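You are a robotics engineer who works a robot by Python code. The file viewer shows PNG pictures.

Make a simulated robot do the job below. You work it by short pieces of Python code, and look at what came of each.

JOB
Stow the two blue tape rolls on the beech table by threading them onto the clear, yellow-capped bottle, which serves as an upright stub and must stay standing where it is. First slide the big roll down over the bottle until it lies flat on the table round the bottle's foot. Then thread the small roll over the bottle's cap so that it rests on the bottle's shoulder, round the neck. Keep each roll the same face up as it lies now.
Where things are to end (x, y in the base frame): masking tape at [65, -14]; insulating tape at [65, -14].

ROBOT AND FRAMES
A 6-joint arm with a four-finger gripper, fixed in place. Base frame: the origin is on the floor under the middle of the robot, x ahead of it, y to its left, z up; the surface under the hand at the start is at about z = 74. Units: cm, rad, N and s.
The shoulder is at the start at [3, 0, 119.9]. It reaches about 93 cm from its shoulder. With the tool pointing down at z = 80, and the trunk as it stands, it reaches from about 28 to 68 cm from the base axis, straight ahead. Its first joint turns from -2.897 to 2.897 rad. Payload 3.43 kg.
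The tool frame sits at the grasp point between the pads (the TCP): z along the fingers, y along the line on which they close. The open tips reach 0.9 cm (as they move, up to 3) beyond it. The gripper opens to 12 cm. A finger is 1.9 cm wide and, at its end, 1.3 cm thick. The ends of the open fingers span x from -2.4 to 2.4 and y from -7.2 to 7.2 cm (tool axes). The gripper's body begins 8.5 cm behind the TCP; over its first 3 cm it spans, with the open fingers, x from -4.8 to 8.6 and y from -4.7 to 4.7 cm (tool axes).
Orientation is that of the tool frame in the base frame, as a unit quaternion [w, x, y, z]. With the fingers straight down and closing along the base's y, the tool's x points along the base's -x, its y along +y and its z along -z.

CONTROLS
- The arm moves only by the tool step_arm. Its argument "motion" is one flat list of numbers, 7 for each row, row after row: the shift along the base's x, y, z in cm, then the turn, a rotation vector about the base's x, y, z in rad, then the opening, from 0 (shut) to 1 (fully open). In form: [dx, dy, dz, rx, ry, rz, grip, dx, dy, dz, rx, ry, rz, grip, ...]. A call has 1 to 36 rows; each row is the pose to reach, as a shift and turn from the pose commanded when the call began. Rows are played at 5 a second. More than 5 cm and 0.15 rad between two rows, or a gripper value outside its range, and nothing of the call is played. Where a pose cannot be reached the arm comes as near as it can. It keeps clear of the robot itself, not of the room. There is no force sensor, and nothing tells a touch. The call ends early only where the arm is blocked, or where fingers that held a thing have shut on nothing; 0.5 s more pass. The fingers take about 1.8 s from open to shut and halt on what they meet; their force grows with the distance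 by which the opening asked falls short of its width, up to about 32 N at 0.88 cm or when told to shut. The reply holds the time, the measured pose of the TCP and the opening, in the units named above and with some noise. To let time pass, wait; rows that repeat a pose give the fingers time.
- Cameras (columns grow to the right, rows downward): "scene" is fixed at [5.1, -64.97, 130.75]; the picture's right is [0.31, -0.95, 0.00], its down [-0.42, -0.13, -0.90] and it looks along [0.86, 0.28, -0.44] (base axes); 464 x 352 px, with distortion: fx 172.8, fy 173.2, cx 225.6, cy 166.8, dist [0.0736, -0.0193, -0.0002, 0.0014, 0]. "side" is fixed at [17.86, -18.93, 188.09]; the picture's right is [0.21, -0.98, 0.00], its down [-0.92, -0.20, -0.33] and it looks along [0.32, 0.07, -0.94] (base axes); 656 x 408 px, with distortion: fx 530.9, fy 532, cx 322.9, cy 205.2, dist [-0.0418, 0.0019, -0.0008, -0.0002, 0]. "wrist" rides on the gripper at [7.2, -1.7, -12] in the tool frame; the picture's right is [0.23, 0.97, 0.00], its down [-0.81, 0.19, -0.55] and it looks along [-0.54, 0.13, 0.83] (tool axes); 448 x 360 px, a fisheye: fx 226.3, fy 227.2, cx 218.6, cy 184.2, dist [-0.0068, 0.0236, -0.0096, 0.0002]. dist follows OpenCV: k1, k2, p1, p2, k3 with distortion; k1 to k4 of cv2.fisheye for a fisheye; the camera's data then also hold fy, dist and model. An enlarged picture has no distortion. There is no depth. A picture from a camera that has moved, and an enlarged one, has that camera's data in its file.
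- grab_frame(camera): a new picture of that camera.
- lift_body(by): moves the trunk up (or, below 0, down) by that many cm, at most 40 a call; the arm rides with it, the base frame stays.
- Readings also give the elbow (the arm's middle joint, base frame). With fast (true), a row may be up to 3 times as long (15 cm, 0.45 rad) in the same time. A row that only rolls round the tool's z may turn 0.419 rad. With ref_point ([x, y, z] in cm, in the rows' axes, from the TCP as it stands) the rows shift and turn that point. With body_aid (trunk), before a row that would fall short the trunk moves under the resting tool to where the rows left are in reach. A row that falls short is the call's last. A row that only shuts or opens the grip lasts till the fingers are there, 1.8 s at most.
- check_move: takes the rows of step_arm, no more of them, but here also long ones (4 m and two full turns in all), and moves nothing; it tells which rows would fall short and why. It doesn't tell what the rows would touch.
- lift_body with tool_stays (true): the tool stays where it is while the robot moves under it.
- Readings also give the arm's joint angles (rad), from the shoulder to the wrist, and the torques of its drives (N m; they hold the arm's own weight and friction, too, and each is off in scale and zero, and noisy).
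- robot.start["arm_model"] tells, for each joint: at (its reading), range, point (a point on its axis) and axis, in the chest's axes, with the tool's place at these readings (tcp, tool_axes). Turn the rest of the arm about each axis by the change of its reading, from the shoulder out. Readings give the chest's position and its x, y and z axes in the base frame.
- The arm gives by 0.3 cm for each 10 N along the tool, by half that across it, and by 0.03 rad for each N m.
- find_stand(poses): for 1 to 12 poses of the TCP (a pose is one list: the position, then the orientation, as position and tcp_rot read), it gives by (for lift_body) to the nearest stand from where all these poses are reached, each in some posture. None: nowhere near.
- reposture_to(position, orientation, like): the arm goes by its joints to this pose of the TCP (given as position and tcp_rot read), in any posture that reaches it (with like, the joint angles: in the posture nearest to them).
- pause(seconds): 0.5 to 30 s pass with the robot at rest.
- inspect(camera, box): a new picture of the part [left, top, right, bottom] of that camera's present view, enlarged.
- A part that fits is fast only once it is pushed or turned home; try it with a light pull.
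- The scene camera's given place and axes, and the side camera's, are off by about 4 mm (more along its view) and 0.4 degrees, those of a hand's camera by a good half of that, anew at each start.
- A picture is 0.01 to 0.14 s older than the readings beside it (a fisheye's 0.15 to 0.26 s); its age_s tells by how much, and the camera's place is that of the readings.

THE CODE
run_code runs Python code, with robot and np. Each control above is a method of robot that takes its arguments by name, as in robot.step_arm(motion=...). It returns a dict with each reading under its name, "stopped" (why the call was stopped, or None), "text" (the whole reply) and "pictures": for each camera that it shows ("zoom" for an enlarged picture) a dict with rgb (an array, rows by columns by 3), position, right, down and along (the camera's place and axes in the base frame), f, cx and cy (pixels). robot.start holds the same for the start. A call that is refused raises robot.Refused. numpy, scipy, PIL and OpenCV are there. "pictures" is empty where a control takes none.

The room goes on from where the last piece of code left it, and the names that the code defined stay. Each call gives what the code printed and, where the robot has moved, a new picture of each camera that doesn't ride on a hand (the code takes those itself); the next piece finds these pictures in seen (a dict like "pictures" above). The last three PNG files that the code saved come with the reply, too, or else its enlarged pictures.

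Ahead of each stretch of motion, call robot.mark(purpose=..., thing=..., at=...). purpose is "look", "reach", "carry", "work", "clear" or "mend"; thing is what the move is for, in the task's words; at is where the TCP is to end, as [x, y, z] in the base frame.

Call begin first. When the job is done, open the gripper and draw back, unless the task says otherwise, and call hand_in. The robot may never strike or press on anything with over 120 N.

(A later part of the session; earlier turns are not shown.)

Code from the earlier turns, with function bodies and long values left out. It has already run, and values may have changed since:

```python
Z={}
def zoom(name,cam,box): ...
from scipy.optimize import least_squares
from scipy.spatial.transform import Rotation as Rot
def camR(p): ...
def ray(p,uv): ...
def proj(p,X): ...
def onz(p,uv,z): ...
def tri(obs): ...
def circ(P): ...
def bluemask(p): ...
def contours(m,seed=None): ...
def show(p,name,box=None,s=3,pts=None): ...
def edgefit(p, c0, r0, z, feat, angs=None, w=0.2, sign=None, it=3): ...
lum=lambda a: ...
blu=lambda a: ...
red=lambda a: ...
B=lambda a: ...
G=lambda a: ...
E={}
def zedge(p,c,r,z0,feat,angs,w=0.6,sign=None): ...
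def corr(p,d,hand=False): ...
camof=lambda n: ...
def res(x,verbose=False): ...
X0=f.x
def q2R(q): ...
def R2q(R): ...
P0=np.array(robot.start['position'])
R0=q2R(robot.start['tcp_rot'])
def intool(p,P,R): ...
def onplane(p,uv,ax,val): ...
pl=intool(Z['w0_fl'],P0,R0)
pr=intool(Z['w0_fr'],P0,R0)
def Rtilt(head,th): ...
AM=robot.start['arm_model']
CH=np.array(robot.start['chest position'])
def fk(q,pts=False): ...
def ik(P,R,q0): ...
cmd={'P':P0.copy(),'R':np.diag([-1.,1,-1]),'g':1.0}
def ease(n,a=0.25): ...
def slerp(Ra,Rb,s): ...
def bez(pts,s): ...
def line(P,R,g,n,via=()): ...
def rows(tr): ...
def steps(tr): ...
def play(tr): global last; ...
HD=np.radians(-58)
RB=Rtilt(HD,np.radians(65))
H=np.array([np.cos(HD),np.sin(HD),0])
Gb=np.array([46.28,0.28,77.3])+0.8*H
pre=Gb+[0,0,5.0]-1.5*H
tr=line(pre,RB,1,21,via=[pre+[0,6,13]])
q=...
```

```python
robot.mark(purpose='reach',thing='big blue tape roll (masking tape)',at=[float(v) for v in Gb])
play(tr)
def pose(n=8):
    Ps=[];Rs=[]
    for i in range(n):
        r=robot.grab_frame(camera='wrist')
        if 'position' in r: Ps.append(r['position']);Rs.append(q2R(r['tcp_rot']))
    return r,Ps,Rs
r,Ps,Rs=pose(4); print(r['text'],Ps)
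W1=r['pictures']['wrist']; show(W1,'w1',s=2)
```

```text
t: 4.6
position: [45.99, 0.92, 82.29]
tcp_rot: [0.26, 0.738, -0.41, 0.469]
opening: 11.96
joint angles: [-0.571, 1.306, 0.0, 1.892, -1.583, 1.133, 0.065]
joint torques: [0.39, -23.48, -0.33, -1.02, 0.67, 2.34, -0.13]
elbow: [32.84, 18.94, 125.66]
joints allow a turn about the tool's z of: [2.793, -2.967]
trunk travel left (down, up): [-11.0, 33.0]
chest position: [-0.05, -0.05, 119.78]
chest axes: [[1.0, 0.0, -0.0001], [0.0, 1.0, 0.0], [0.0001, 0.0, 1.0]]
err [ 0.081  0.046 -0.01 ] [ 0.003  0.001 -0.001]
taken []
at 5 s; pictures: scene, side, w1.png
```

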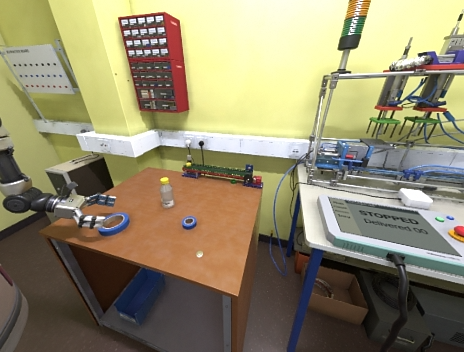

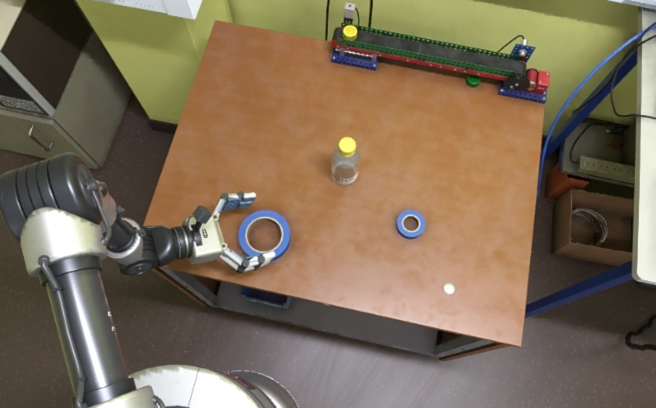

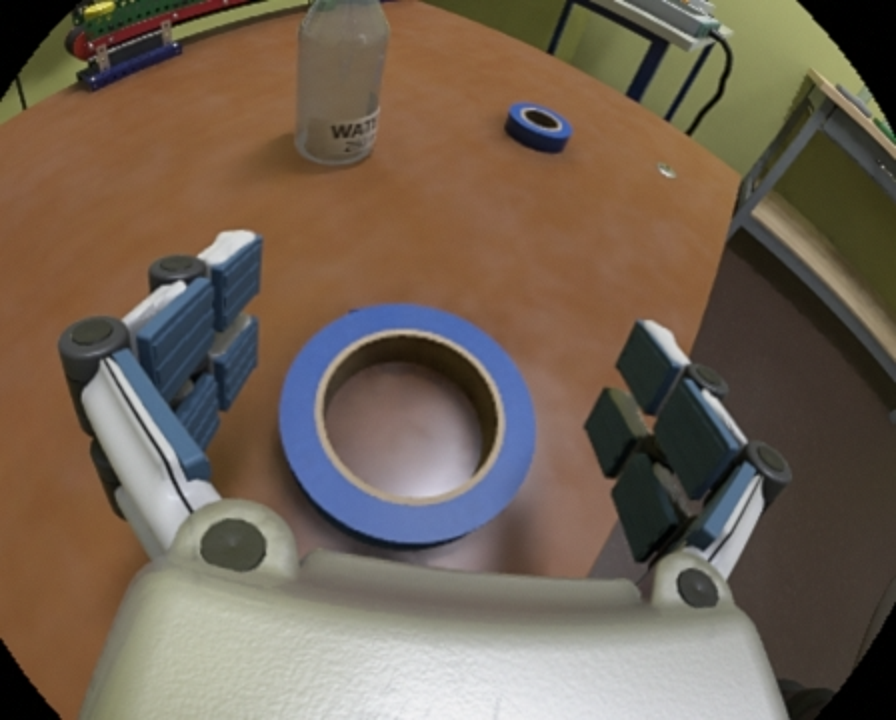

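```python
zoom('w1_big','wrist',[130,140,278,282])
zoom('w1_small','wrist',[243,38,295,90])
zoom('w1_bot','wrist',[125,0,215,90])
def addring(n,c,z,rs,cam,w=0.25,bottom=None):
    p=corr(Z[n],cam)
    cs=contours(bluemask(Z[n])); 
    if len(cs)>1 and len(cs[1])>100: q,_=circ(onz(p,cs[1],z)); c=q[:2]
    for k,(r,f,sg) in enumerate(zip(rs,(lum,red,blu),(1,-1,-1))):
        q,s,uv=edgefit(p,c,r,z,f,sign=sg,w=w); E[n,k]=uv; print(n,k,q,s)
addring('w1_big',X0[19:21],76.6,(3.81,4.12,5.62),X0[12:18],w=.2)
addring('w1_small',X0[25:27],76.0,(1.73,2.05,3.12),X0[12:18],w=.2)
del E['w1_small',2]
f=least_squares(res,X0,x_scale='jac'); res(f.x,True)
sd=np.sqrt(np.diag(np.linalg.inv(f.jac.T@f.jac)))
print(f.x[:18].reshape(3,6)); print(f.x[18:]); print(sd[18:]); X1=f.x
for n in ['w1_big','w1_small','w1_bot']: print(Z[n]['position'],Z[n]['along'])
```

```text
w1_big (448, 448, 3) {'position': array([43.12,  8.52, 93.86]), 'right': array([-0.775, -0.597,  0.207]), 'down': array([-0.608,  0.616, -0.501]), 'along': array([ 0.171, -0.514, -0.841]), 'f': 613.7, 'cx': 271.4, 'cy': 138.4, 'age_s': 0.189}
w1_small (448, 448, 3) {'position': array([43.12,  8.52, 93.86]), 'right': array([-0.775, -0.597,  0.207]), 'down': array([-0.608,  0.616, -0.501]), 'along': array([ 0.171, -0.514, -0.841]), 'f': 1304.8, 'cx': -120.0, 'cy': 1024.5, 'age_s': 0.189}
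w1_bot (448, 448, 3) {'position': array([43.12,  8.52, 93.86]), 'right': array([-0.775, -0.597,  0.207]), 'down': array([-0.608,  0.616, -0.501]), 'along': array([ 0.171, -0.514, -0.841]), 'f': 644.9, 'cx': 416.0, 'cy': 731.7, 'age_s': 0.189}
w1_big 0 [46.214  0.363  3.808] 0.043
w1_big 1 [46.207  0.365  4.124] 0.006
w1_big 2 [46.209  0.363  5.629] 0.016
w1_small 0 [ 56.237 -30.979   1.762] 0.01
w1_small 1 [ 56.238 -30.981   2.084] 0.013
w1_small 2 [ 56.235 -30.975   3.17 ] 0.02
s_big 0 0.002 0.007
s_big 1 0.005 0.007
s_big 2 0.005 0.009
c_big 0 -0.001 0.013
c_big 1 -0.002 0.011
c_big 2 -0.002 0.014
s_small 0 0.0 0.005
s_small 1 -0.001 0.005
s_small 2 0.001 0.007
c_small 0 0.001 0.008
c_small 1 0.0 0.008
c_small 2 0.002 0.011
s_bot 0 -0.005 0.013
c_bot 0 0.016 0.018
w0_big 0 -0.007 0.021
w0_big 1 -0.0 0.007
w0_big 2 0.001 0.013
w0_small 0 -0.003 0.007
w0_small 1 -0.0 0.01
w0_small 2 0.002 0.013
w0_bot 0 -0.002 0.015
s_big 3 -0.007 0.009
c_big 3 0.004 0.005
s_small 3 -0.009 0.009
c_small 3 0.005 0.006
w0_small 3 -0.006 0.008
w1_big 0 -0.005 0.018
w1_big 1 -0.003 0.007
w1_big 2 -0.003 0.011
w1_small 0 0.001 0.012
w1_small 1 0.002 0.014
[[ 0.296  0.202  0.651  0.    -0.004 -0.009]
 [-0.913 -0.079  0.656  0.007 -0.005  0.007]
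 [-0.083 -0.32  -0.071 -0.006 -0.001 -0.003]]
[ 74.535  46.279   0.439   2.465   3.768   4.077   5.564  56.038 -30.19    1.878   1.713   2.027   3.084  65.134 -13.438  89.574   1.722]
[0.148 0.092 0.054 0.011 0.004 0.005 0.006 0.097 0.062 0.009 0.003 0.003 0.004 0.095 0.056 0.145 0.004]
[43.12  8.52 93.86] [ 0.171 -0.514 -0.841]
[43.12  8.52 93.86] [ 0.171 -0.514 -0.841]
[43.12  8.52 93.86] [ 0.171 -0.514 -0.841]
at 5 s; pictures: w1_big.png, w1_small.png, w1_bot.png
```

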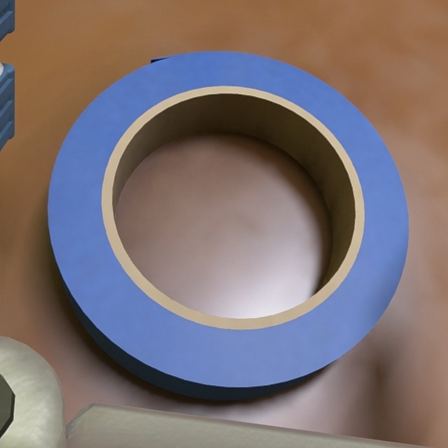

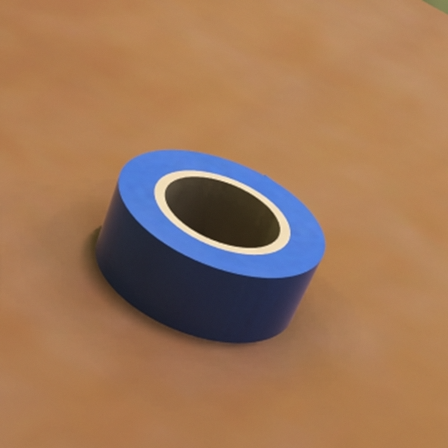

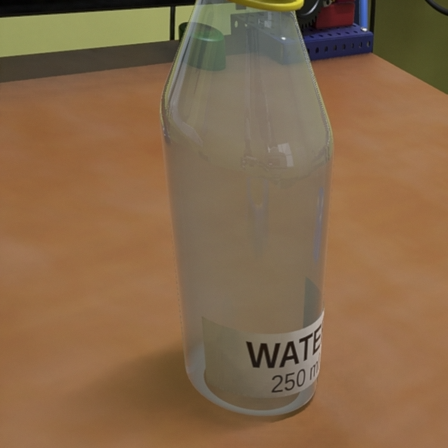

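```python
def viewof(n): return int(n.split('_')[0][1:]) if n[0]=='w' else None
def getcam(x,n,p=None):
    d=x[:18].reshape(3,6)[camof(n)].copy(); v=viewof(n)
    if v is not None and 35+6*v<len(x): d+=x[35+6*v:41+6*v]
    return corr(Z[n] if p is None else p,d)
def res(x,verbose=False,sp=0.06,sr=0.002):
    cams=x[:18].reshape(3,6); zt=x[18]; big=x[19:25]; sm=x[25:31]; cap=x[31:35]
    out=[]
    for (n,k),uv in E.items():
        p=getcam(x,n); t=n.split('_')[1]
        if t=='bot': c=cap[:2]; z=cap[2]; r=cap[3]
        else:
            o=big if t=='big' else sm; c=o[:2]; z=zt+o[2] if k<3 else zt; r=o[3+min(k,2)]
        P=onz(p,uv,z); e=np.hypot(*(P[:,:2]-c).T)-r
        e=np.sign(e)*np.sqrt(2*0.02**2*np.log1p(e**2/(2*0.02**2)))
        out.append(e/(0.04 if k==1 else 0.1))
        if verbose: print(n,k,round(e.mean(),3),round(e.std(),3))
    for i,s in enumerate([1,1,.55]): out.append(cams[i]/(s*np.array([.3,.3,.5,.005,.005,.005])))
    out.append((x[35:].reshape(-1,6)/[sp,sp,sp,sr,sr,sr]).ravel())
    out.append([(zt-74)/0.4])
    return np.concatenate(out)
f=least_squares(res,np.r_[X0,np.zeros(12)],x_scale='jac'); res(f.x,True)
sd=np.sqrt(np.diag(np.linalg.inv(f.jac.T@f.jac)))
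print(f.x[:18].reshape(3,6)); print(f.x[18:35]); print(sd[18:35]); print(f.x[35:].reshape(-1,6)); X1=f.x
P1=np.array(last['position']);R1=q2R(last['tcp_rot'])
print('cam in tool',intool(Z['w1_big'],P1,R1)['position'],camR(intool(Z['w1_big'],P1,R1)))
print('roll in tool',R1.T@(np.r_[X1[19:21],X1[18]+X1[21]]-P1))
pl=intool(corr(Z['w0_fl'],X1[12:18]),P0,R0); pr=intool(corr(Z['w0_fr'],X1[12:18]),P0,R0)
print(onplane(pl,[(351,96),(351,184),(290,241),(286,140),(350,222),(350,293),(299,362),(296,285)],1,-5.98))
print(onplane(pr,[(138,55),(101,121),(157,198),(203,120),(84,155),(52,210),(94,292),(131,232)],1,5.98))
```

```text
s_big 0 -0.001 0.006
s_big 1 0.002 0.006
s_big 2 0.002 0.009
c_big 0 -0.001 0.012
c_big 1 -0.002 0.011
c_big 2 -0.001 0.014
s_small 0 0.001 0.004
s_small 1 -0.001 0.004
s_small 2 0.001 0.007
c_small 0 -0.001 0.008
c_small 1 -0.002 0.007
c_small 2 -0.002 0.011
s_bot 0 -0.004 0.012
c_bot 0 0.018 0.017
w0_big 0 -0.006 0.022
w0_big 1 0.0 0.005
w0_big 2 0.002 0.011
w0_small 0 -0.002 0.007
w0_small 1 0.001 0.007
w0_small 2 0.004 0.01
w0_bot 0 -0.003 0.012
s_big 3 -0.005 0.01
c_big 3 0.001 0.005
s_small 3 -0.008 0.009
c_small 3 0.004 0.006
w0_small 3 -0.003 0.008
w1_big 0 -0.004 0.018
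w1_big 1 -0.001 0.003
w1_big 2 0.001 0.008
w1_small 0 0.001 0.006
w1_small 1 0.001 0.006
[[ 0.11  -0.015 -0.114 -0.003 -0.001 -0.007]
 [-0.372  0.145  0.002  0.006 -0.005  0.009]
 [ 0.037 -0.111  0.114 -0.002 -0.003  0.001]]
[ 74.08   46.224   0.332   2.491   3.805   4.118   5.619  55.998 -30.636   1.893   1.73    2.047   3.115  65.288 -13.691  89.201   1.738]
[0.174 0.106 0.075 0.017 0.011 0.01  0.015 0.122 0.127 0.015 0.006 0.005 0.009 0.117 0.101 0.16  0.008]
[[ 0.011  0.    -0.018  0.002  0.    -0.002]
 [-0.006 -0.015  0.023 -0.003 -0.002  0.002]]
cam in tool [  7.085  -1.592 -12.13 ] [[ 0.229  0.973 -0.001]
 [-0.812  0.191 -0.552]
 [-0.537  0.128  0.834]]
roll in tool [-4.911  0.117  2.994]
[[ 2.452 -5.98   0.952]
 [ 0.517 -5.98   0.963]
 [ 0.807 -5.98  -2.09 ]
 [ 2.633 -5.98  -2.025]
 [-0.388 -5.98   0.905]
 [-2.333 -5.98   0.912]
 [-2.038 -5.98  -2.004]
 [-0.212 -5.98  -1.951]]
[[ 2.625  5.98   0.321]
 [ 0.89   5.98   0.331]
 [ 1.033  5.98  -2.537]
 [ 2.761  5.98  -2.411]
 [-0.046  5.98   0.263]
 [-1.842  5.98   0.313]
 [-1.634  5.98  -2.532]
 [ 0.065  5.98  -2.461]]
at 5 s; pictures: none, as the robot has not moved
```

```python
Gb=np.array([46.24,0.35,77.3])+0.8*H
robot.mark(purpose='reach',thing='big blue tape roll (masking tape)',at=[float(v) for v in Gb])
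play(line(Gb,RB,1,6))
W2=robot.grab_frame(camera='wrist')['pictures']['wrist']; show(W2,'w2',s=2)
zoom('c_g','scene',[60,185,140,245]); zoom('s_g','side',[190,190,310,285])
```

```text
t: 6.2
position: [46.76, -0.33, 77.23]
tcp_rot: [0.261, 0.736, -0.411, 0.47]
opening: 11.96
joint angles: [-0.532, 1.445, 0.0, 1.766, -1.628, 1.136, 0.08]
joint torques: [0.91, -23.95, -0.39, -0.46, 0.51, 2.25, -0.15]
elbow: [33.21, 18.04, 120.56]
joints allow a turn about the tool's z of: [2.793, -2.967]
trunk travel left (down, up): [-11.0, 33.0]
chest position: [-0.06, -0.04, 119.78]
chest axes: [[1.0, 0.0, 0.0], [0.0, 1.0, -0.0001], [0.0, 0.0001, 1.0]]
err [ 0.096 -0.002 -0.07 ] [ 0.    -0.002 -0.005]
c_g (354, 464, 3) {'position': array([  5.1 , -64.97, 130.75]), 'right': array([ 0.306, -0.952,  0.   ]), 'down': array([-0.417, -0.134, -0.899]), 'along': array([ 0.856,  0.275, -0.439]), 'f': 1044.4, 'cx': 963.3, 'cy': -105.4, 'age_s': 0.027}
s_g (412, 656, 3) {'position': array([ 17.86, -18.93, 188.09]), 'right': array([ 0.213, -0.977,  0.   ]), 'down': array([-0.922, -0.201, -0.33 ]), 'along': array([ 0.323,  0.07 , -0.944]), 'f': 2295.9, 'cx': 644.2, 'cy': 65.5, 'age_s': 0.023}
at 6 s; pictures: scene, side, w2.png, c_g.png, s_g.png
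```

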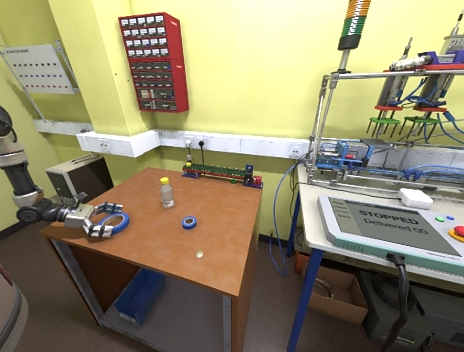

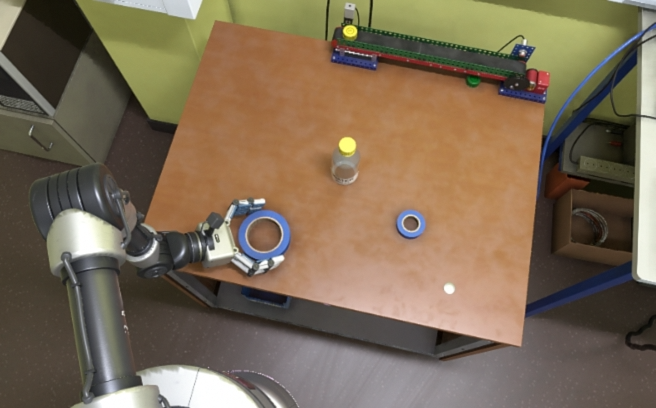

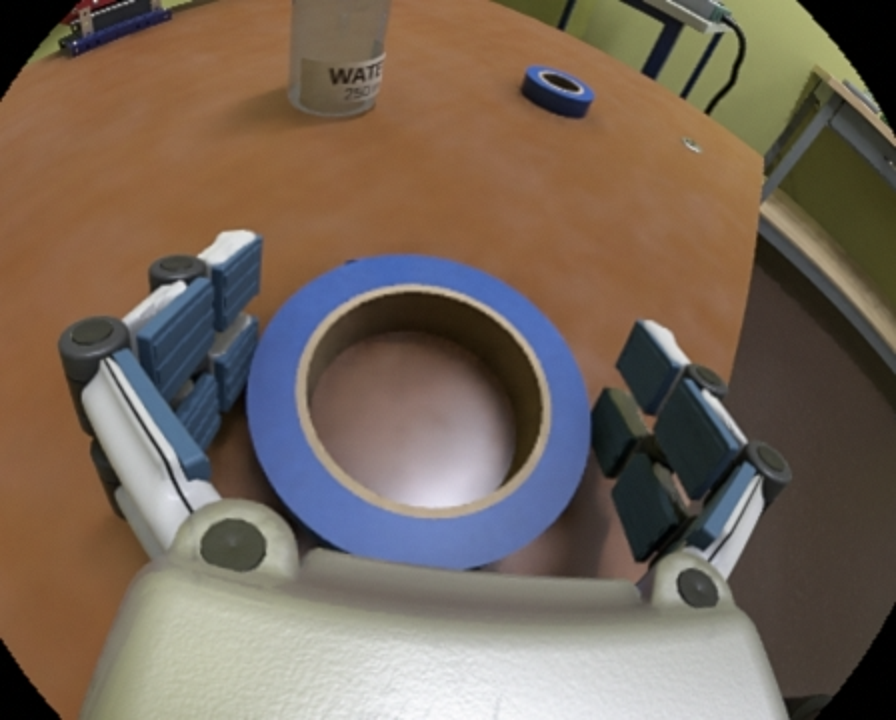

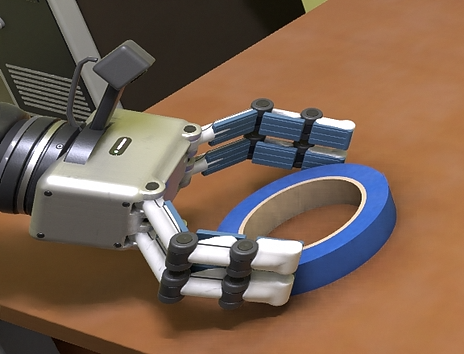

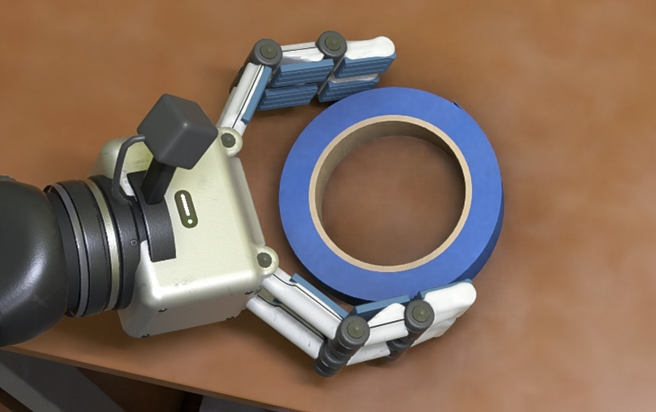

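```python
zoom('w2_big','wrist',[115,118,305,292]); zoom('w2_small','wrist',[250,18,306,74])
addring('w2_big',X1[19:21],76.57,(3.81,4.12,5.62),X1[12:18],w=.2)
addring('w2_small',X1[25:27],75.97,(1.73,2.05,3.12),X1[12:18],w=.2); del E['w2_small',2]
play([(Gb,RB,0.845)])
W3=robot.grab_frame(camera='wrist')['pictures']['wrist']; show(W3,'w3',s=2)
zoom('c_g','scene',[60,185,140,245]); zoom('s_g','side',[190,190,310,285])
```

```text
w2_big (448, 448, 3) {'position': array([43.98,  7.17, 88.87]), 'right': array([-0.776, -0.596,  0.207]), 'down': array([-0.607,  0.617, -0.501]), 'along': array([ 0.171, -0.515, -0.84 ]), 'f': 459.9, 'cx': 246.9, 'cy': 170.2, 'age_s': 0.196}
w2_small (448, 448, 3) {'position': array([43.98,  7.17, 88.87]), 'right': array([-0.776, -0.596,  0.207]), 'down': array([-0.607,  0.617, -0.501]), 'along': array([ 0.171, -0.515, -0.84 ]), 'f': 1054.3, 'cx': -122.3, 'cy': 1007.6, 'age_s': 0.196}
w2_big 0 [46.32   0.265  3.827] 0.051
w2_big 1 [46.32   0.262  4.14 ] 0.004
w2_big 2 [46.324  0.262  5.648] 0.042
w2_small 0 [ 56.075 -30.686   1.723] 0.009
w2_small 1 [ 56.075 -30.686   2.045] 0.008
w2_small 2 [ 56.074 -30.677   3.107] 0.012
t: 7.4
position: [46.78, -0.31, 77.24]
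tcp_rot: [0.261, 0.736, -0.411, 0.469]
opening: 11.05
joint angles: [-0.532, 1.445, 0.0, 1.766, -1.628, 1.136, 0.079]
joint torques: [0.63, -22.97, -0.43, -0.76, 0.72, 2.23, -0.12]
elbow: [33.21, 18.04, 120.56]
joints allow a turn about the tool's z of: [2.793, -2.967]
trunk travel left (down, up): [-11.0, 33.0]
chest position: [-0.06, -0.05, 119.78]
chest axes: [[1.0, 0.0, 0.0], [0.0, 1.0, 0.0], [0.0, 0.0, 1.0]]
err [ 0.116  0.018 -0.06 ] [ 0.001 -0.001 -0.005]
c_g (354, 464, 3) {'position': array([  5.1 , -64.97, 130.75]), 'right': array([ 0.306, -0.952,  0.   ]), 'down': array([-0.417, -0.134, -0.899]), 'along': array([ 0.856,  0.275, -0.439]), 'f': 1044.4, 'cx': 963.3, 'cy': -105.4, 'age_s': 0.024}
s_g (412, 656, 3) {'position': array([ 17.86, -18.93, 188.09]), 'right': array([ 0.213, -0.977,  0.   ]), 'down': array([-0.922, -0.201, -0.33 ]), 'along': array([ 0.323,  0.07 , -0.944]), 'f': 2295.9, 'cx': 644.2, 'cy': 65.5, 'age_s': 0.02}
at 7 s; pictures: scene, side, w3.png, c_g.png, s_g.png
```

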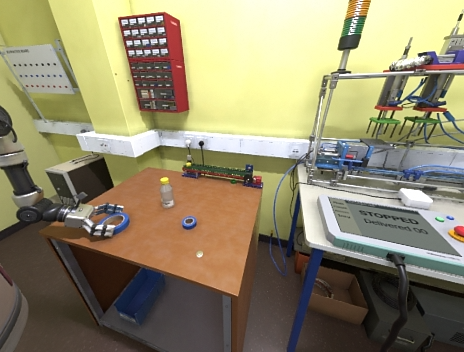

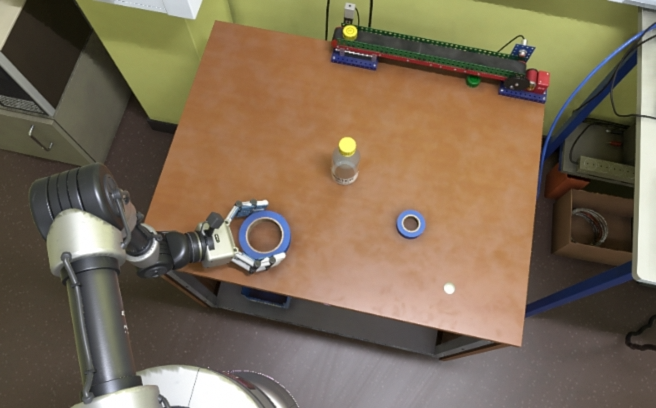

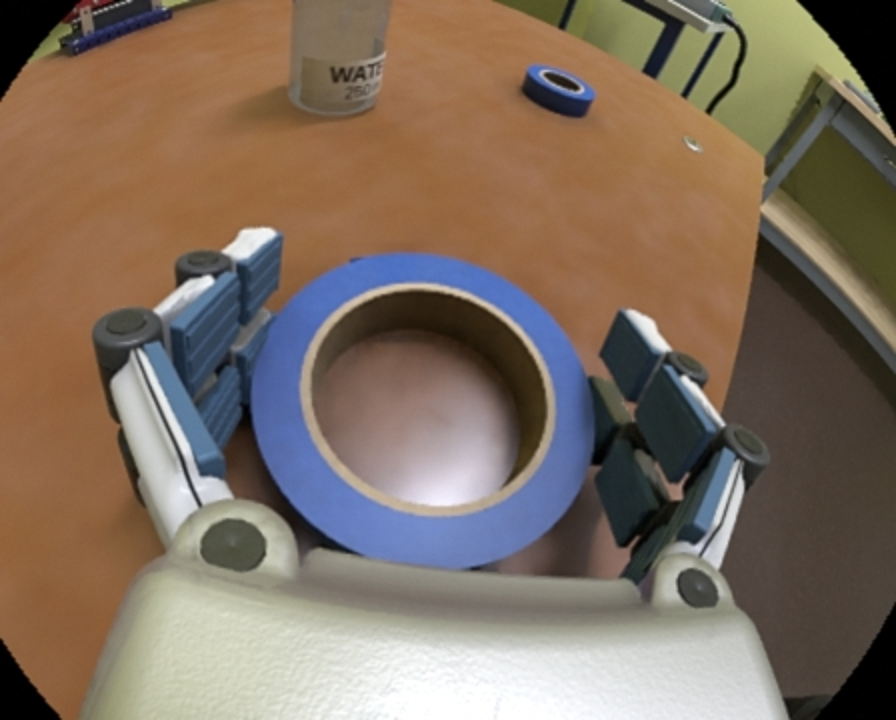

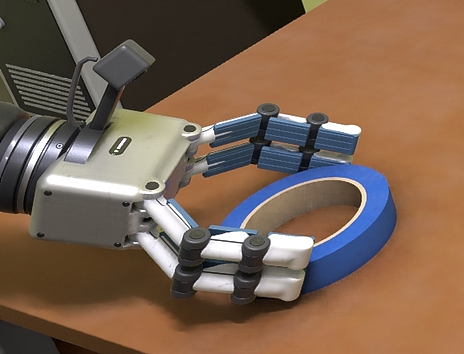

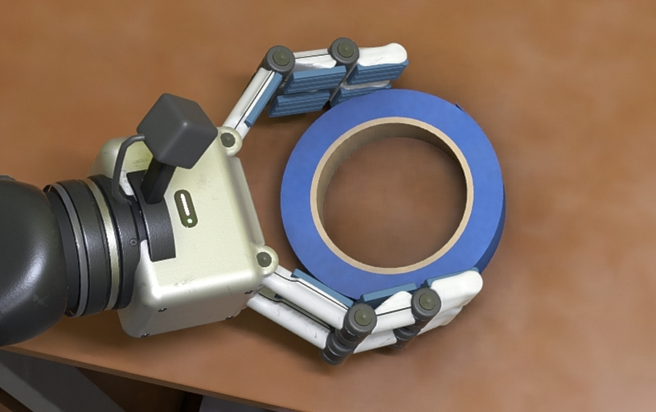

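```python
zoom('w3_hold','wrist',[115,118,305,292])
Bxy=X1[31:33].copy()
over=np.r_[Bxy,94.0]+0.8*H
robot.mark(purpose='carry',thing='big blue tape roll (masking tape)',at=[float(over[0]),float(over[1]),77.3])
mid=Gb+(over-Gb)*0.55; mid[2]=94.0
tr=line(mid,RB,0.845,13,via=[Gb+[0,0,14]]); print(steps(tr))
play(tr)
W4=robot.grab_frame(camera='wrist')['pictures']['wrist']; show(W4,'w4',s=2)
zoom('c_g','scene',[80,140,200,230])
```

```text
w3_hold (448, 448, 3) {'position': array([43.99,  7.18, 88.89]), 'right': array([-0.776, -0.596,  0.208]), 'down': array([-0.608,  0.616, -0.501]), 'along': array([ 0.171, -0.515, -0.84 ]), 'f': 459.9, 'cx': 246.9, 'cy': 170.2, 'age_s': 0.193}
(np.float64(2.38553623864841), 0.0)
t: 10.4
position: [57.17, -8.15, 94.05]
tcp_rot: [0.261, 0.737, -0.411, 0.47]
opening: 11.05
joint angles: [-0.255, 1.018, 0.0, 1.873, -1.749, 1.073, -0.271]
joint torques: [0.09, -25.99, -0.26, -3.78, -0.27, 2.53, -0.07]
elbow: [34.28, 8.13, 134.96]
joints allow a turn about the tool's z of: [3.142, -2.618]
trunk travel left (down, up): [-11.0, 33.0]
chest position: [-0.06, -0.06, 119.78]
chest axes: [[1.0, 0.0, 0.0], [0.0, 1.0, 0.0001], [0.0, -0.0001, 1.0]]
err [ 0.03  -0.099  0.05 ] [ 0.001 -0.001 -0.004]
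c_g (354, 464, 3) {'position': array([  5.1 , -64.97, 130.75]), 'right': array([ 0.306, -0.952,  0.   ]), 'down': array([-0.417, -0.134, -0.899]), 'along': array([ 0.856,  0.275, -0.439]), 'f': 687.5, 'cx': 561.7, 'cy': 106.1, 'age_s': 0.034}
at 10 s; pictures: scene, side, w3_hold.png, w4.png, c_g.png
```

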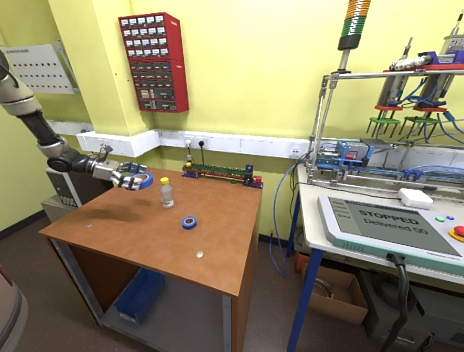

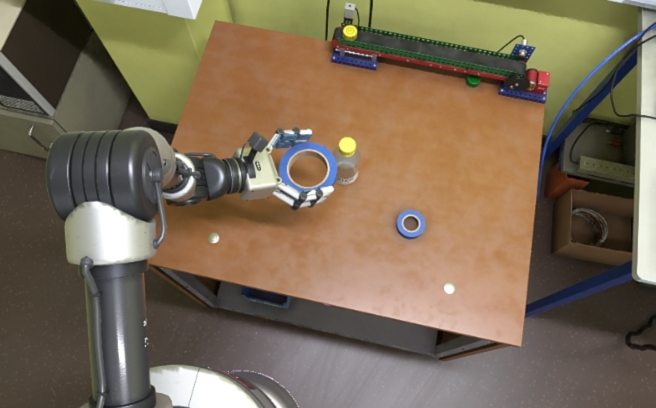

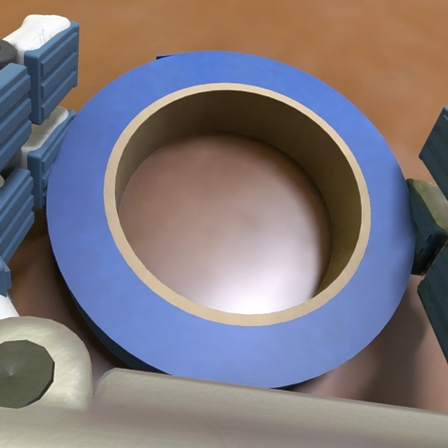

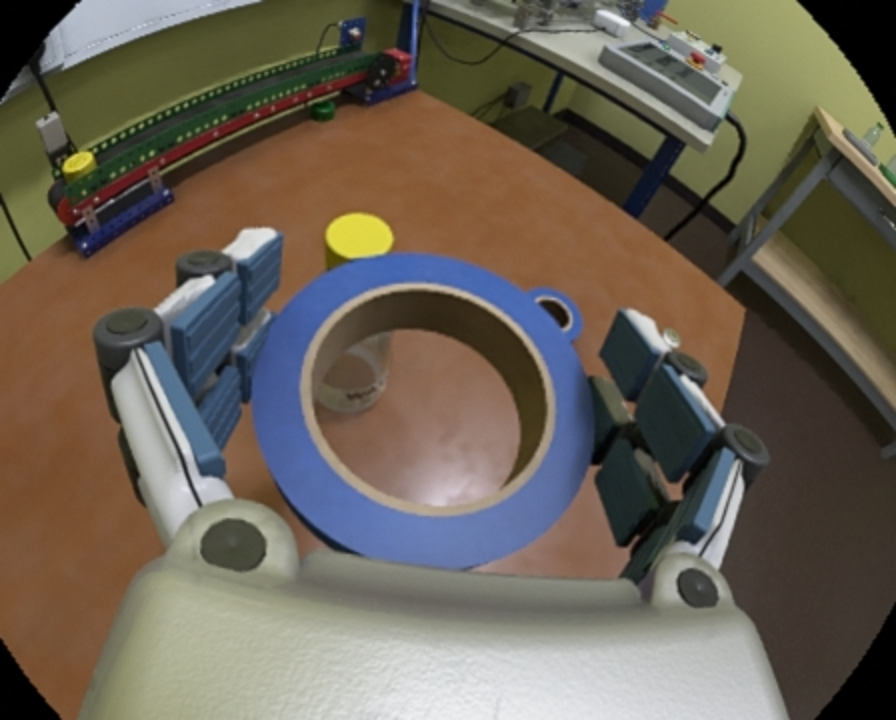

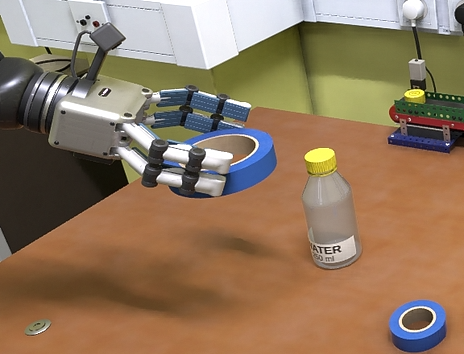

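```python
zoom('w3_hold','wrist',[115,118,305,292]); zoom('w3_bot','wrist',[150,92,210,150])
p=corr(Z['w3_hold'],X1[12:18])
c=onz(p,(237,205),93.3)[0]
for z in [93.2,93.3,93.4]:
    q,s,uv=edgefit(p,mid[:2]-0.8*H[:2],4.12,z,red,sign=-1,w=.25); print(z,q,s)
p=corr(Z['w3_bot'],X1[12:18])
for z in [89.0,89.4,89.2]:
    q,s,uv=edgefit(p,Bxy,1.74,z,G,sign=-1,w=.3); print(z,q,s)
E['w3_bot',0]=uv
show(Z['w3_bot'],'a',s=2,pts=[(uv,(255,0,0))])
f=least_squares(res,np.r_[X1,np.zeros(12)],x_scale='jac')
sd=np.sqrt(np.diag(np.linalg.inv(f.jac.T@f.jac)))
print(f.x[:18].reshape(3,6)); print(f.x[18:35]); print(sd[18:35]); print(f.x[35:].reshape(-1,6)); X2=f.x
```

```text
w3_hold (448, 448, 3) {'position': array([ 54.52,  -0.59, 105.69]), 'right': array([-0.776, -0.596,  0.206]), 'down': array([-0.607,  0.617, -0.501]), 'along': array([ 0.172, -0.514, -0.841]), 'f': 459.9, 'cx': 246.9, 'cy': 170.2, 'age_s': 0.203}
w3_bot (448, 448, 3) {'position': array([ 54.52,  -0.59, 105.69]), 'right': array([-0.776, -0.596,  0.206]), 'down': array([-0.607,  0.617, -0.501]), 'along': array([ 0.172, -0.514, -0.841]), 'f': 1525.2, 'cx': 506.1, 'cy': 678.8, 'age_s': 0.203}
93.2 [56.841 -7.748  4.226] 0.004
93.3 [56.822 -7.691  4.192] 0.004
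93.4 [56.804 -7.635  4.158] 0.004
89.0 [ 65.422 -13.864   1.689] 0.173
89.4 [ 65.667 -13.988   1.727] 0.05
89.2 [ 65.577 -13.993   1.669] 0.167
[[ 0.131 -0.04  -0.168 -0.003 -0.001 -0.006]
 [-0.346  0.121 -0.027  0.006 -0.004  0.009]
 [ 0.021 -0.06   0.12  -0.002 -0.003  0.001]]
[ 74.082  46.261   0.328   2.497   3.808   4.12    5.621  56.034 -30.657   1.89    1.731   2.049   3.117  65.332 -13.708  89.212   1.738]
[0.164 0.102 0.069 0.016 0.009 0.009 0.012 0.113 0.11  0.014 0.006 0.005 0.008 0.107 0.088 0.155 0.007]
[[ 0.014  0.003 -0.03   0.002 -0.    -0.002]
 [-0.011 -0.095  0.013 -0.003 -0.002  0.003]
 [ 0.006  0.046  0.014  0.001  0.001 -0.   ]
 [-0.006  0.038  0.008 -0.001 -0.    -0.   ]]
at 10 s; pictures: w3_hold.png, w3_bot.png, a.png
```

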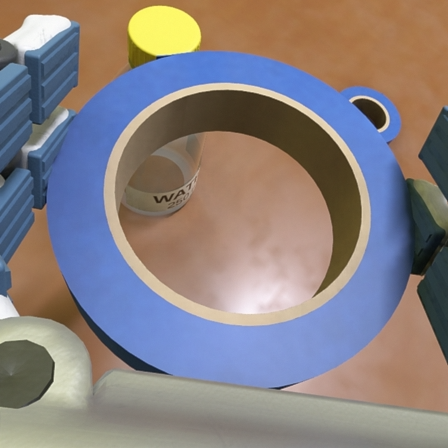

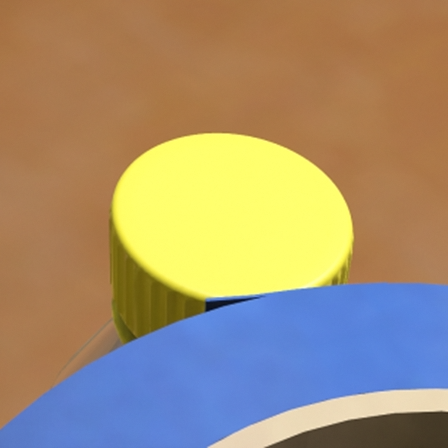

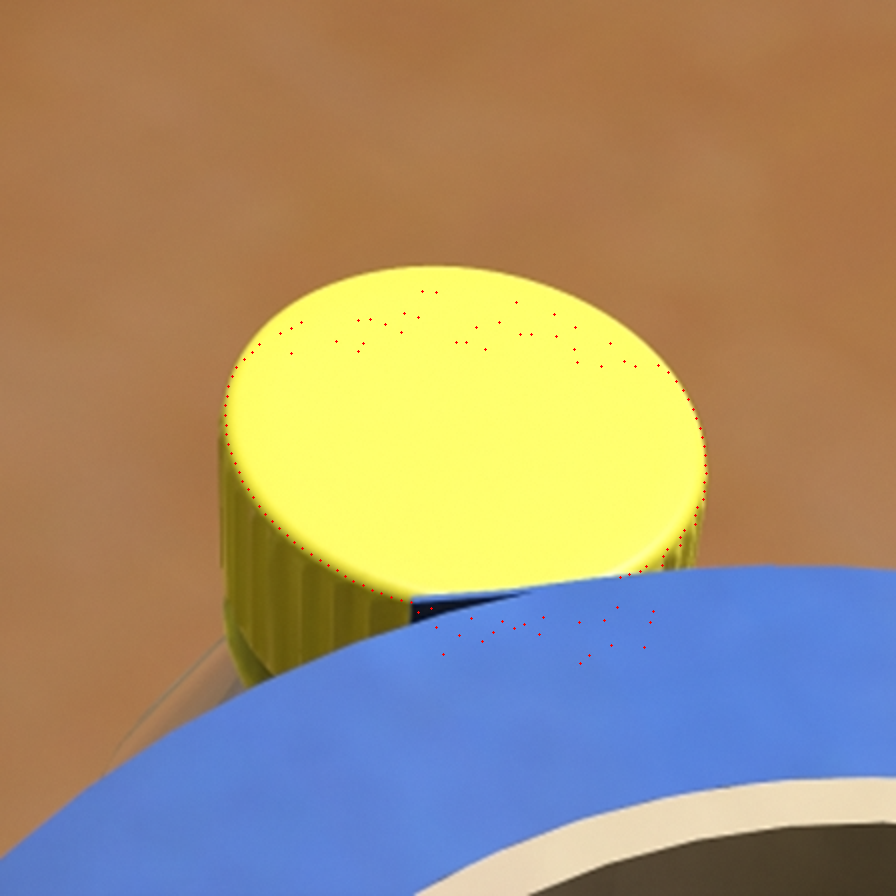

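```python
p=corr(Z['w3_bot'],X1[12:18])
for z in [89.2,89.6,90]:
    q,s,uv=edgefit(p,onz(p,(231,218),z)[0],1.74,z,G,sign=-1,w=.15); uv=uv[(uv[:,1]<283)|(uv[:,0]<200)]; print(z,circ(onz(p,uv,z)))
E['w3_bot',0]=uv
show(Z['w3_bot'],'a',s=2,pts=[(uv,(255,0,0))])
def solve(x0):
    f=least_squares(res,x0,x_scale='jac')
    sd=np.sqrt(np.diag(np.linalg.inv(f.jac.T@f.jac)))
    print(f.cost);print(f.x[:18].reshape(3,6)); print(f.x[18:35]); print(sd[18:35]); print(f.x[35:].reshape(-1,6)); return f.x
X2=solve(X2)
x=X2.copy(); x[31:34]=[65.4,-13.8,89.6]; X2b=solve(x)
res(X2b,True);
```

```text
89.2 (array([ 65.782, -14.137,   1.764]), 0.015)
89.6 (array([ 65.51 , -13.812,   1.721]), 0.015)
90 (array([ 65.238, -13.486,   1.678]), 0.014)
58.65162662709071
[[ 0.174 -0.066 -0.379 -0.003 -0.001 -0.006]
 [-0.217  0.103 -0.177  0.006 -0.004  0.009]
 [ 0.018 -0.016  0.14  -0.003 -0.003  0.001]]
[ 74.021  46.295   0.304   2.502   3.816   4.129   5.634  56.089 -30.755   1.895   1.735   2.053   3.125  65.41  -13.765  89.19    1.741]
[0.164 0.101 0.069 0.016 0.009 0.009 0.012 0.113 0.11  0.014 0.006 0.005 0.008 0.107 0.087 0.155 0.007]
[[ 0.035  0.008 -0.072  0.002 -0.    -0.002]
 [-0.026 -0.149  0.015 -0.002 -0.002  0.003]
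 [-0.013 -0.006  0.027  0.002  0.001 -0.   ]
 [ 0.006  0.145  0.037 -0.004  0.    -0.001]]
58.65162742053957
[[ 0.174 -0.066 -0.379 -0.003 -0.001 -0.006]
 [-0.217  0.103 -0.177  0.006 -0.004  0.009]
 [ 0.018 -0.016  0.14  -0.003 -0.003  0.001]]
[ 74.021  46.295   0.304   2.502   3.816   4.129   5.634  56.089 -30.755   1.895   1.735   2.053   3.125  65.41  -13.765  89.19    1.741]
[0.164 0.101 0.069 0.016 0.009 0.009 0.012 0.113 0.11  0.014 0.006 0.005 0.008 0.107 0.087 0.155 0.007]
[[ 0.035  0.008 -0.072  0.002 -0.    -0.002]
 [-0.026 -0.149  0.015 -0.002 -0.002  0.003]
 [-0.013 -0.006  0.027  0.002  0.001 -0.   ]
 [ 0.006  0.145  0.037 -0.004  0.    -0.001]]
s_big 0 -0.001 0.006
s_big 1 0.002 0.006
s_big 2 0.002 0.009
c_big 0 -0.001 0.012
c_big 1 -0.002 0.011
c_big 2 -0.001 0.014
s_small 0 0.001 0.004
s_small 1 -0.001 0.004
s_small 2 0.0 0.007
c_small 0 0.0 0.009
c_small 1 -0.002 0.007
c_small 2 -0.002 0.011
s_bot 0 -0.003 0.012
c_bot 0 0.019 0.017
w0_big 0 -0.007 0.022
w0_big 1 -0.0 0.005
w0_big 2 0.002 0.011
w0_small 0 -0.002 0.007
w0_small 1 0.001 0.007
w0_small 2 0.003 0.01
w0_bot 0 -0.002 0.012
s_big 3 -0.006 0.01
c_big 3 -0.002 0.005
s_small 3 -0.008 0.009
c_small 3 0.007 0.006
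w0_small 3 -0.002 0.008
w1_big 0 -0.005 0.018
w1_big 1 -0.002 0.003
w1_big 2 -0.0 0.008
w1_small 0 0.002 0.006
w1_small 1 0.001 0.005
w2_big 0 0.0 0.018
w2_big 1 0.001 0.004
w2_big 2 -0.001 0.016
w2_small 0 -0.002 0.006
w2_small 1 0.002 0.008
w3_bot 0 -0.003 0.013
at 10 s; pictures: a.png
```

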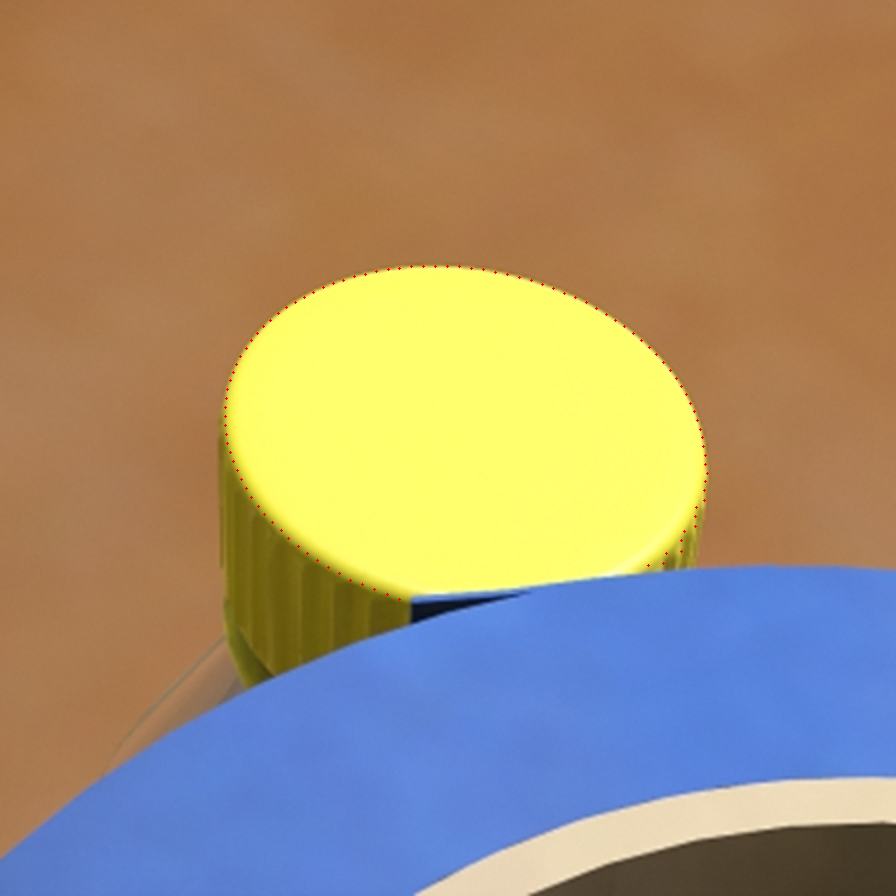

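```python
over=np.array([65.85,-14.4,93.6])
play(line(over,RB,0.845,8))
zoom('w4_hold','wrist',[115,118,305,292]); zoom('w4_bot','wrist',[172,175,247,250])
zoom('s_hold','side',[300,100,400,190]);zoom('c_hold','scene',[125,150,205,215])
```

```text
t: 12.3
position: [66.0, -14.46, 93.68]
tcp_rot: [0.259, 0.739, -0.408, 0.47]
opening: 11.05
joint angles: [-0.091, 1.124, 0.0, 1.562, -1.792, 0.976, -0.494]
joint torques: [0.88, -29.02, -0.44, -5.58, -0.63, 2.23, -0.06]
elbow: [36.48, 3.06, 131.98]
joints allow a turn about the tool's z of: [3.491, -2.443]
trunk travel left (down, up): [-11.0, 33.0]
chest position: [-0.05, -0.05, 119.78]
chest axes: [[1.0, 0.0, -0.0001], [0.0, 1.0, 0.0], [0.0001, 0.0, 1.0]]
err [ 0.15 -0.06  0.08] [0.002 0.    0.004]
w4_hold (448, 448, 3) {'position': array([ 63.19,  -6.82, 105.14]), 'right': array([-0.772, -0.601,  0.209]), 'down': array([-0.612,  0.613, -0.5  ]), 'along': array([ 0.173, -0.514, -0.84 ]), 'f': 459.9, 'cx': 246.9, 'cy': 170.2, 'age_s': 0.199}
w4_bot (448, 448, 3) {'position': array([ 63.19,  -6.82, 105.14]), 'right': array([-0.772, -0.601,  0.209]), 'down': array([-0.612,  0.613, -0.5  ]), 'along': array([ 0.173, -0.514, -0.84 ]), 'f': 1298.3, 'cx': 279.0, 'cy': 54.2, 'age_s': 0.199}
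s_hold (412, 656, 3) {'position': array([ 17.86, -18.93, 188.09]), 'right': array([ 0.213, -0.977,  0.   ]), 'down': array([-0.922, -0.201, -0.33 ]), 'along': array([ 0.323,  0.07 , -0.944]), 'f': 2426.2, 'cx': 203.9, 'cy': 480.8, 'age_s': 0.026}
c_hold (354, 464, 3) {'position': array([  5.1 , -64.97, 130.75]), 'right': array([ 0.306, -0.952,  0.   ]), 'down': array([-0.417, -0.134, -0.899]), 'along': array([ 0.856,  0.275, -0.439]), 'f': 949.9, 'cx': 559.5, 'cy': 91.7, 'age_s': 0.03}
at 12 s; pictures: scene, side, w4_bot.png, s_hold.png, c_hold.png
```

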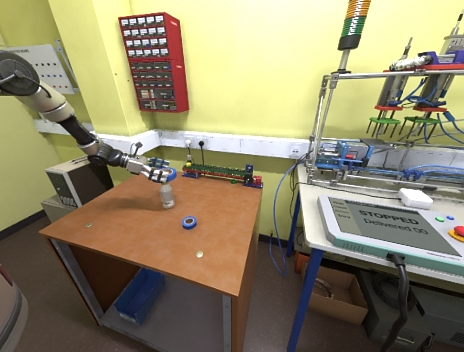

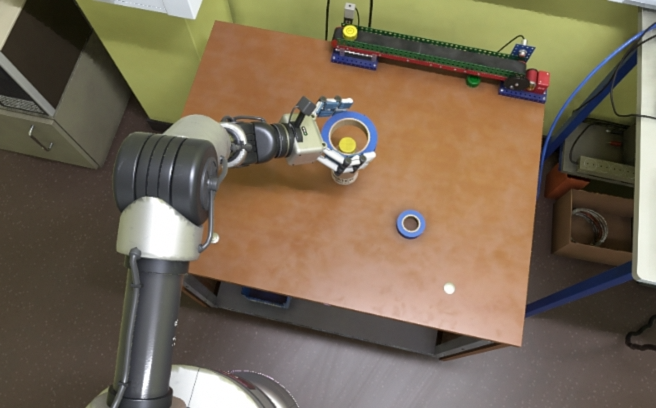

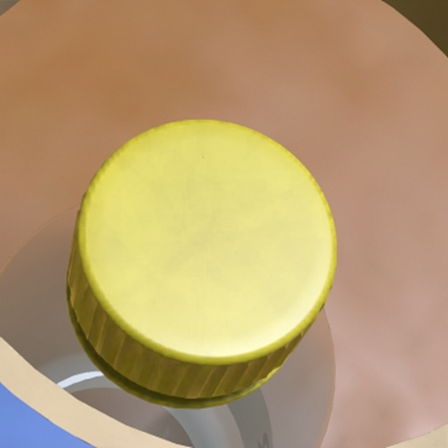

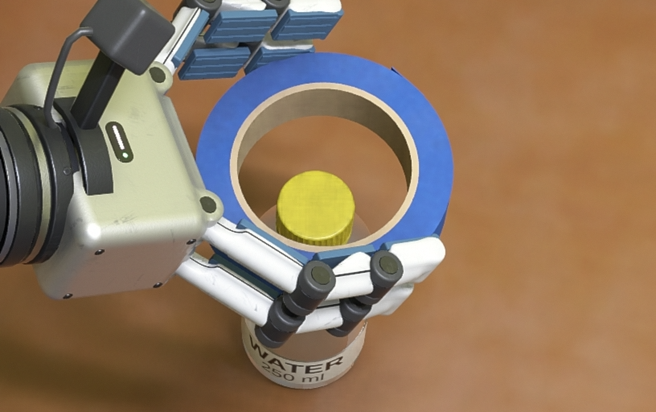

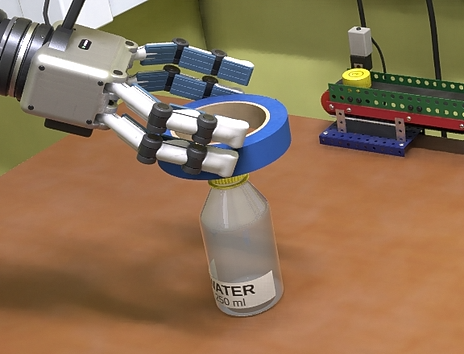

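```python
p=corr(Z['w4_hold'],X2[12:18])
for z in [92.8,92.9,93.0]:
    q,s,uv=edgefit(p,onz(p,(237,205),z)[0],4.12,z,red,sign=-1,w=.25); 
    cs=contours(bluemask(p)); q,_=circ(onz(p,cs[1],z)); q,s,uv=edgefit(p,q,q[2],z,red,sign=-1,w=.15); print('w',z,q,s)
p=corr(Z['s_hold'],X2[:6])
for z in [92.8,93.0]:
    q,s,uv=edgefit(p,onz(p,(325,168),z)[0],4.12,z,red,sign=-1,w=.2,angs=np.linspace(-2,2,80)); print('s',z,q,s)
p=corr(Z['w4_bot'],X2[12:18])
yel=lambda a:a[...,1]-0.5*a[...,2]
for z in [89.0,89.4,89.2]:
    q,s,uv=edgefit(p,onz(p,(207,242),z)[0],1.74,z,yel,sign=-1,w=.15); print('cap',z,q,s)
E['w4_bot',0]=uv
t=np.linspace(0,2*np.pi,150)
ring=lambda c,r,z:np.c_[c[0]+r*np.cos(t),c[1]+r*np.sin(t),np.full(len(t),z)]
show(Z['w4_bot'],'a',(40,100,360,430),s=3,pts=[(uv,(255,0,0)),(proj(p,ring(q,1.8,87.8)),(0,0,255))])
p=corr(Z['c_bot'],X2[6:12]); c=X2[31:33]
show(Z['c_bot'],'b',(130,30,330,340),3,pts=[(proj(p,ring(c,r,z)),(255,0,0)) for r,z in [(1.78,89.15),(1.78,87.75),(1.8,87.35),(3.05,84),(3.05,74.5)]])
```

```text
w 92.8 [ 65.43  -13.796   4.15 ] 0.004
w 92.9 [ 65.411 -13.74    4.116] 0.004
w 93.0 [ 65.393 -13.684   4.082] 0.004
s 92.8 [ 65.582 -13.916   4.134] 0.006
s 93.0 [ 65.483 -13.926   4.125] 0.005
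cap 89.0 [ 65.444 -13.739   1.744] 0.003
cap 89.4 [ 65.388 -13.569   1.701] 0.003
cap 89.2 [ 65.416 -13.654   1.723] 0.003
at 12 s; pictures: a.png, b.png
```

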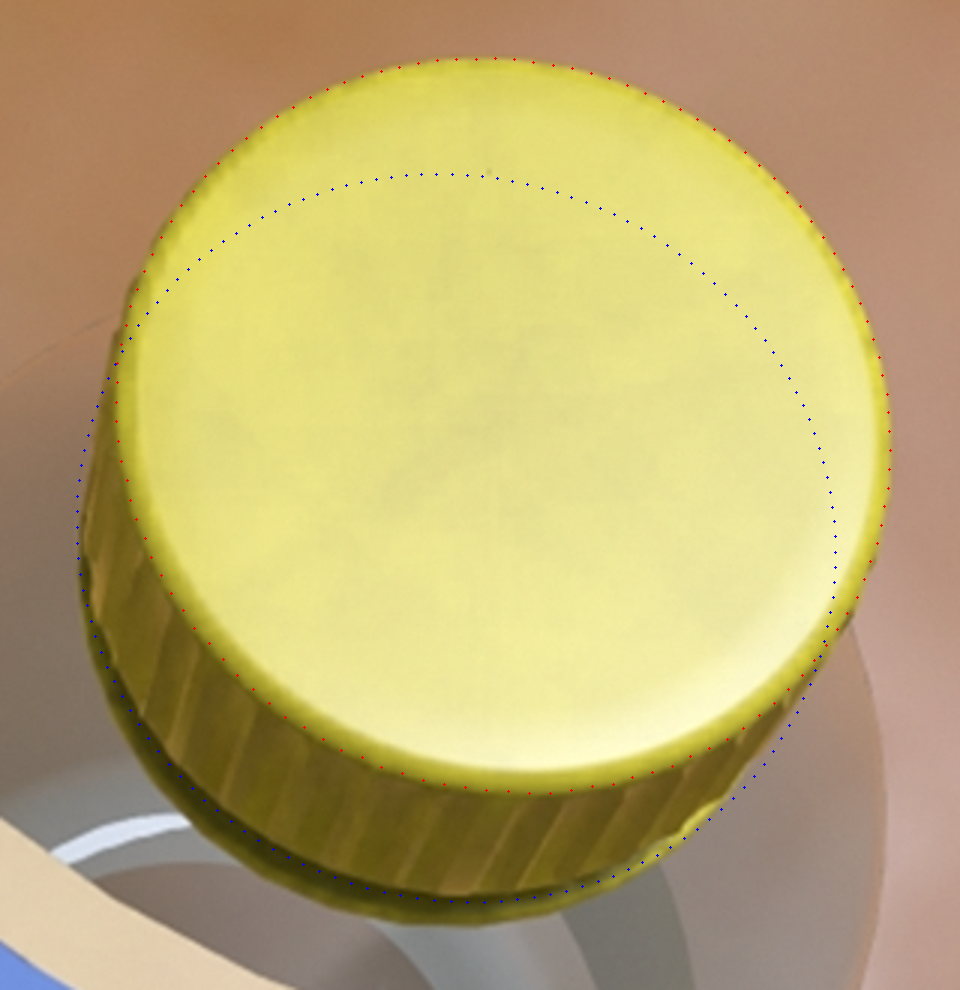

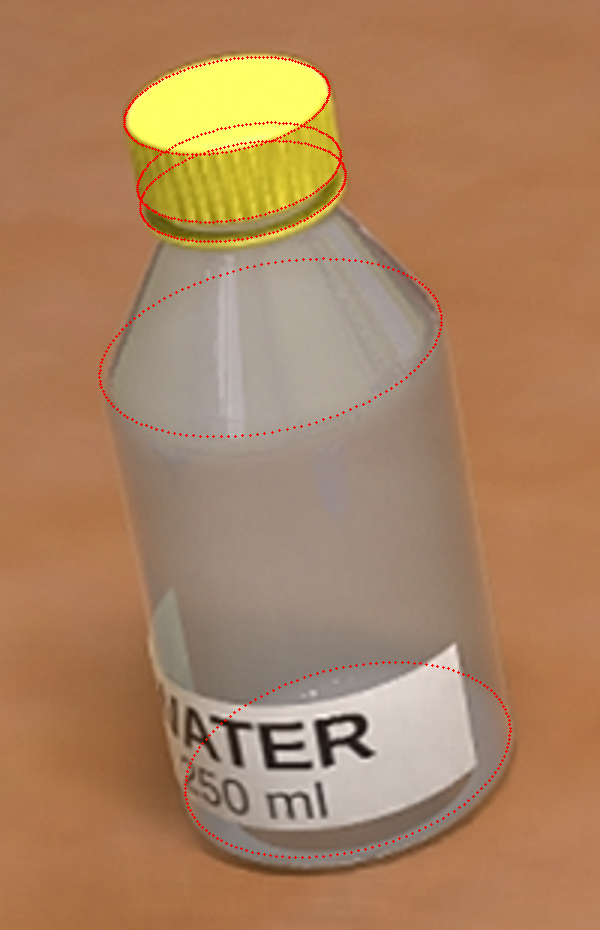

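```python
dn=np.array([65.80,-14.35,77.28])
robot.mark(purpose='carry',thing='big blue tape roll (masking tape)',at=[float(v) for v in dn])
tr=[(bez([cmd['P'],dn],s),RB,0.845) for s in ease(17,0.4)]
print(steps(tr)); play(tr)
W5=robot.grab_frame(camera='wrist')['pictures']['wrist']; show(W5,'w5',s=2)
zoom('s_hold','side',[295,120,395,210]);zoom('c_hold','scene',[125,165,205,230])
```

```text
(np.float64(1.5247201938062225), 0.0)
t: 15.9
position: [65.82, -14.23, 77.42]
tcp_rot: [0.259, 0.738, -0.408, 0.471]
opening: 11.05
joint angles: [-0.093, 1.559, 0.0, 1.194, -1.836, 0.993, -0.414]
joint torques: [1.02, -28.6, -0.36, -4.57, 0.14, 1.64, -0.08]
elbow: [38.23, 3.41, 116.53]
joints allow a turn about the tool's z of: [3.316, -2.443]
trunk travel left (down, up): [-11.0, 33.0]
chest position: [-0.06, -0.05, 119.78]
chest axes: [[1.0, 0.0, 0.0], [0.0, 1.0, 0.0], [0.0, 0.0, 1.0]]
err [0.02 0.12 0.14] [ 0.001 -0.002  0.004]
s_hold (412, 656, 3) {'position': array([ 17.86, -18.93, 188.09]), 'right': array([ 0.213, -0.977,  0.   ]), 'down': array([-0.922, -0.201, -0.33 ]), 'along': array([ 0.323,  0.07 , -0.944]), 'f': 2430.7, 'cx': 226.4, 'cy': 389.6, 'age_s': 0.051}
c_hold (354, 464, 3) {'position': array([  5.1 , -64.97, 130.75]), 'right': array([ 0.306, -0.952,  0.   ]), 'down': array([-0.417, -0.134, -0.899]), 'along': array([ 0.856,  0.275, -0.439]), 'f': 953.5, 'cx': 560.6, 'cy': 9.6, 'age_s': 0.022}
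at 16 s; pictures: scene, side, w5.png, s_hold.png, c_hold.png
```

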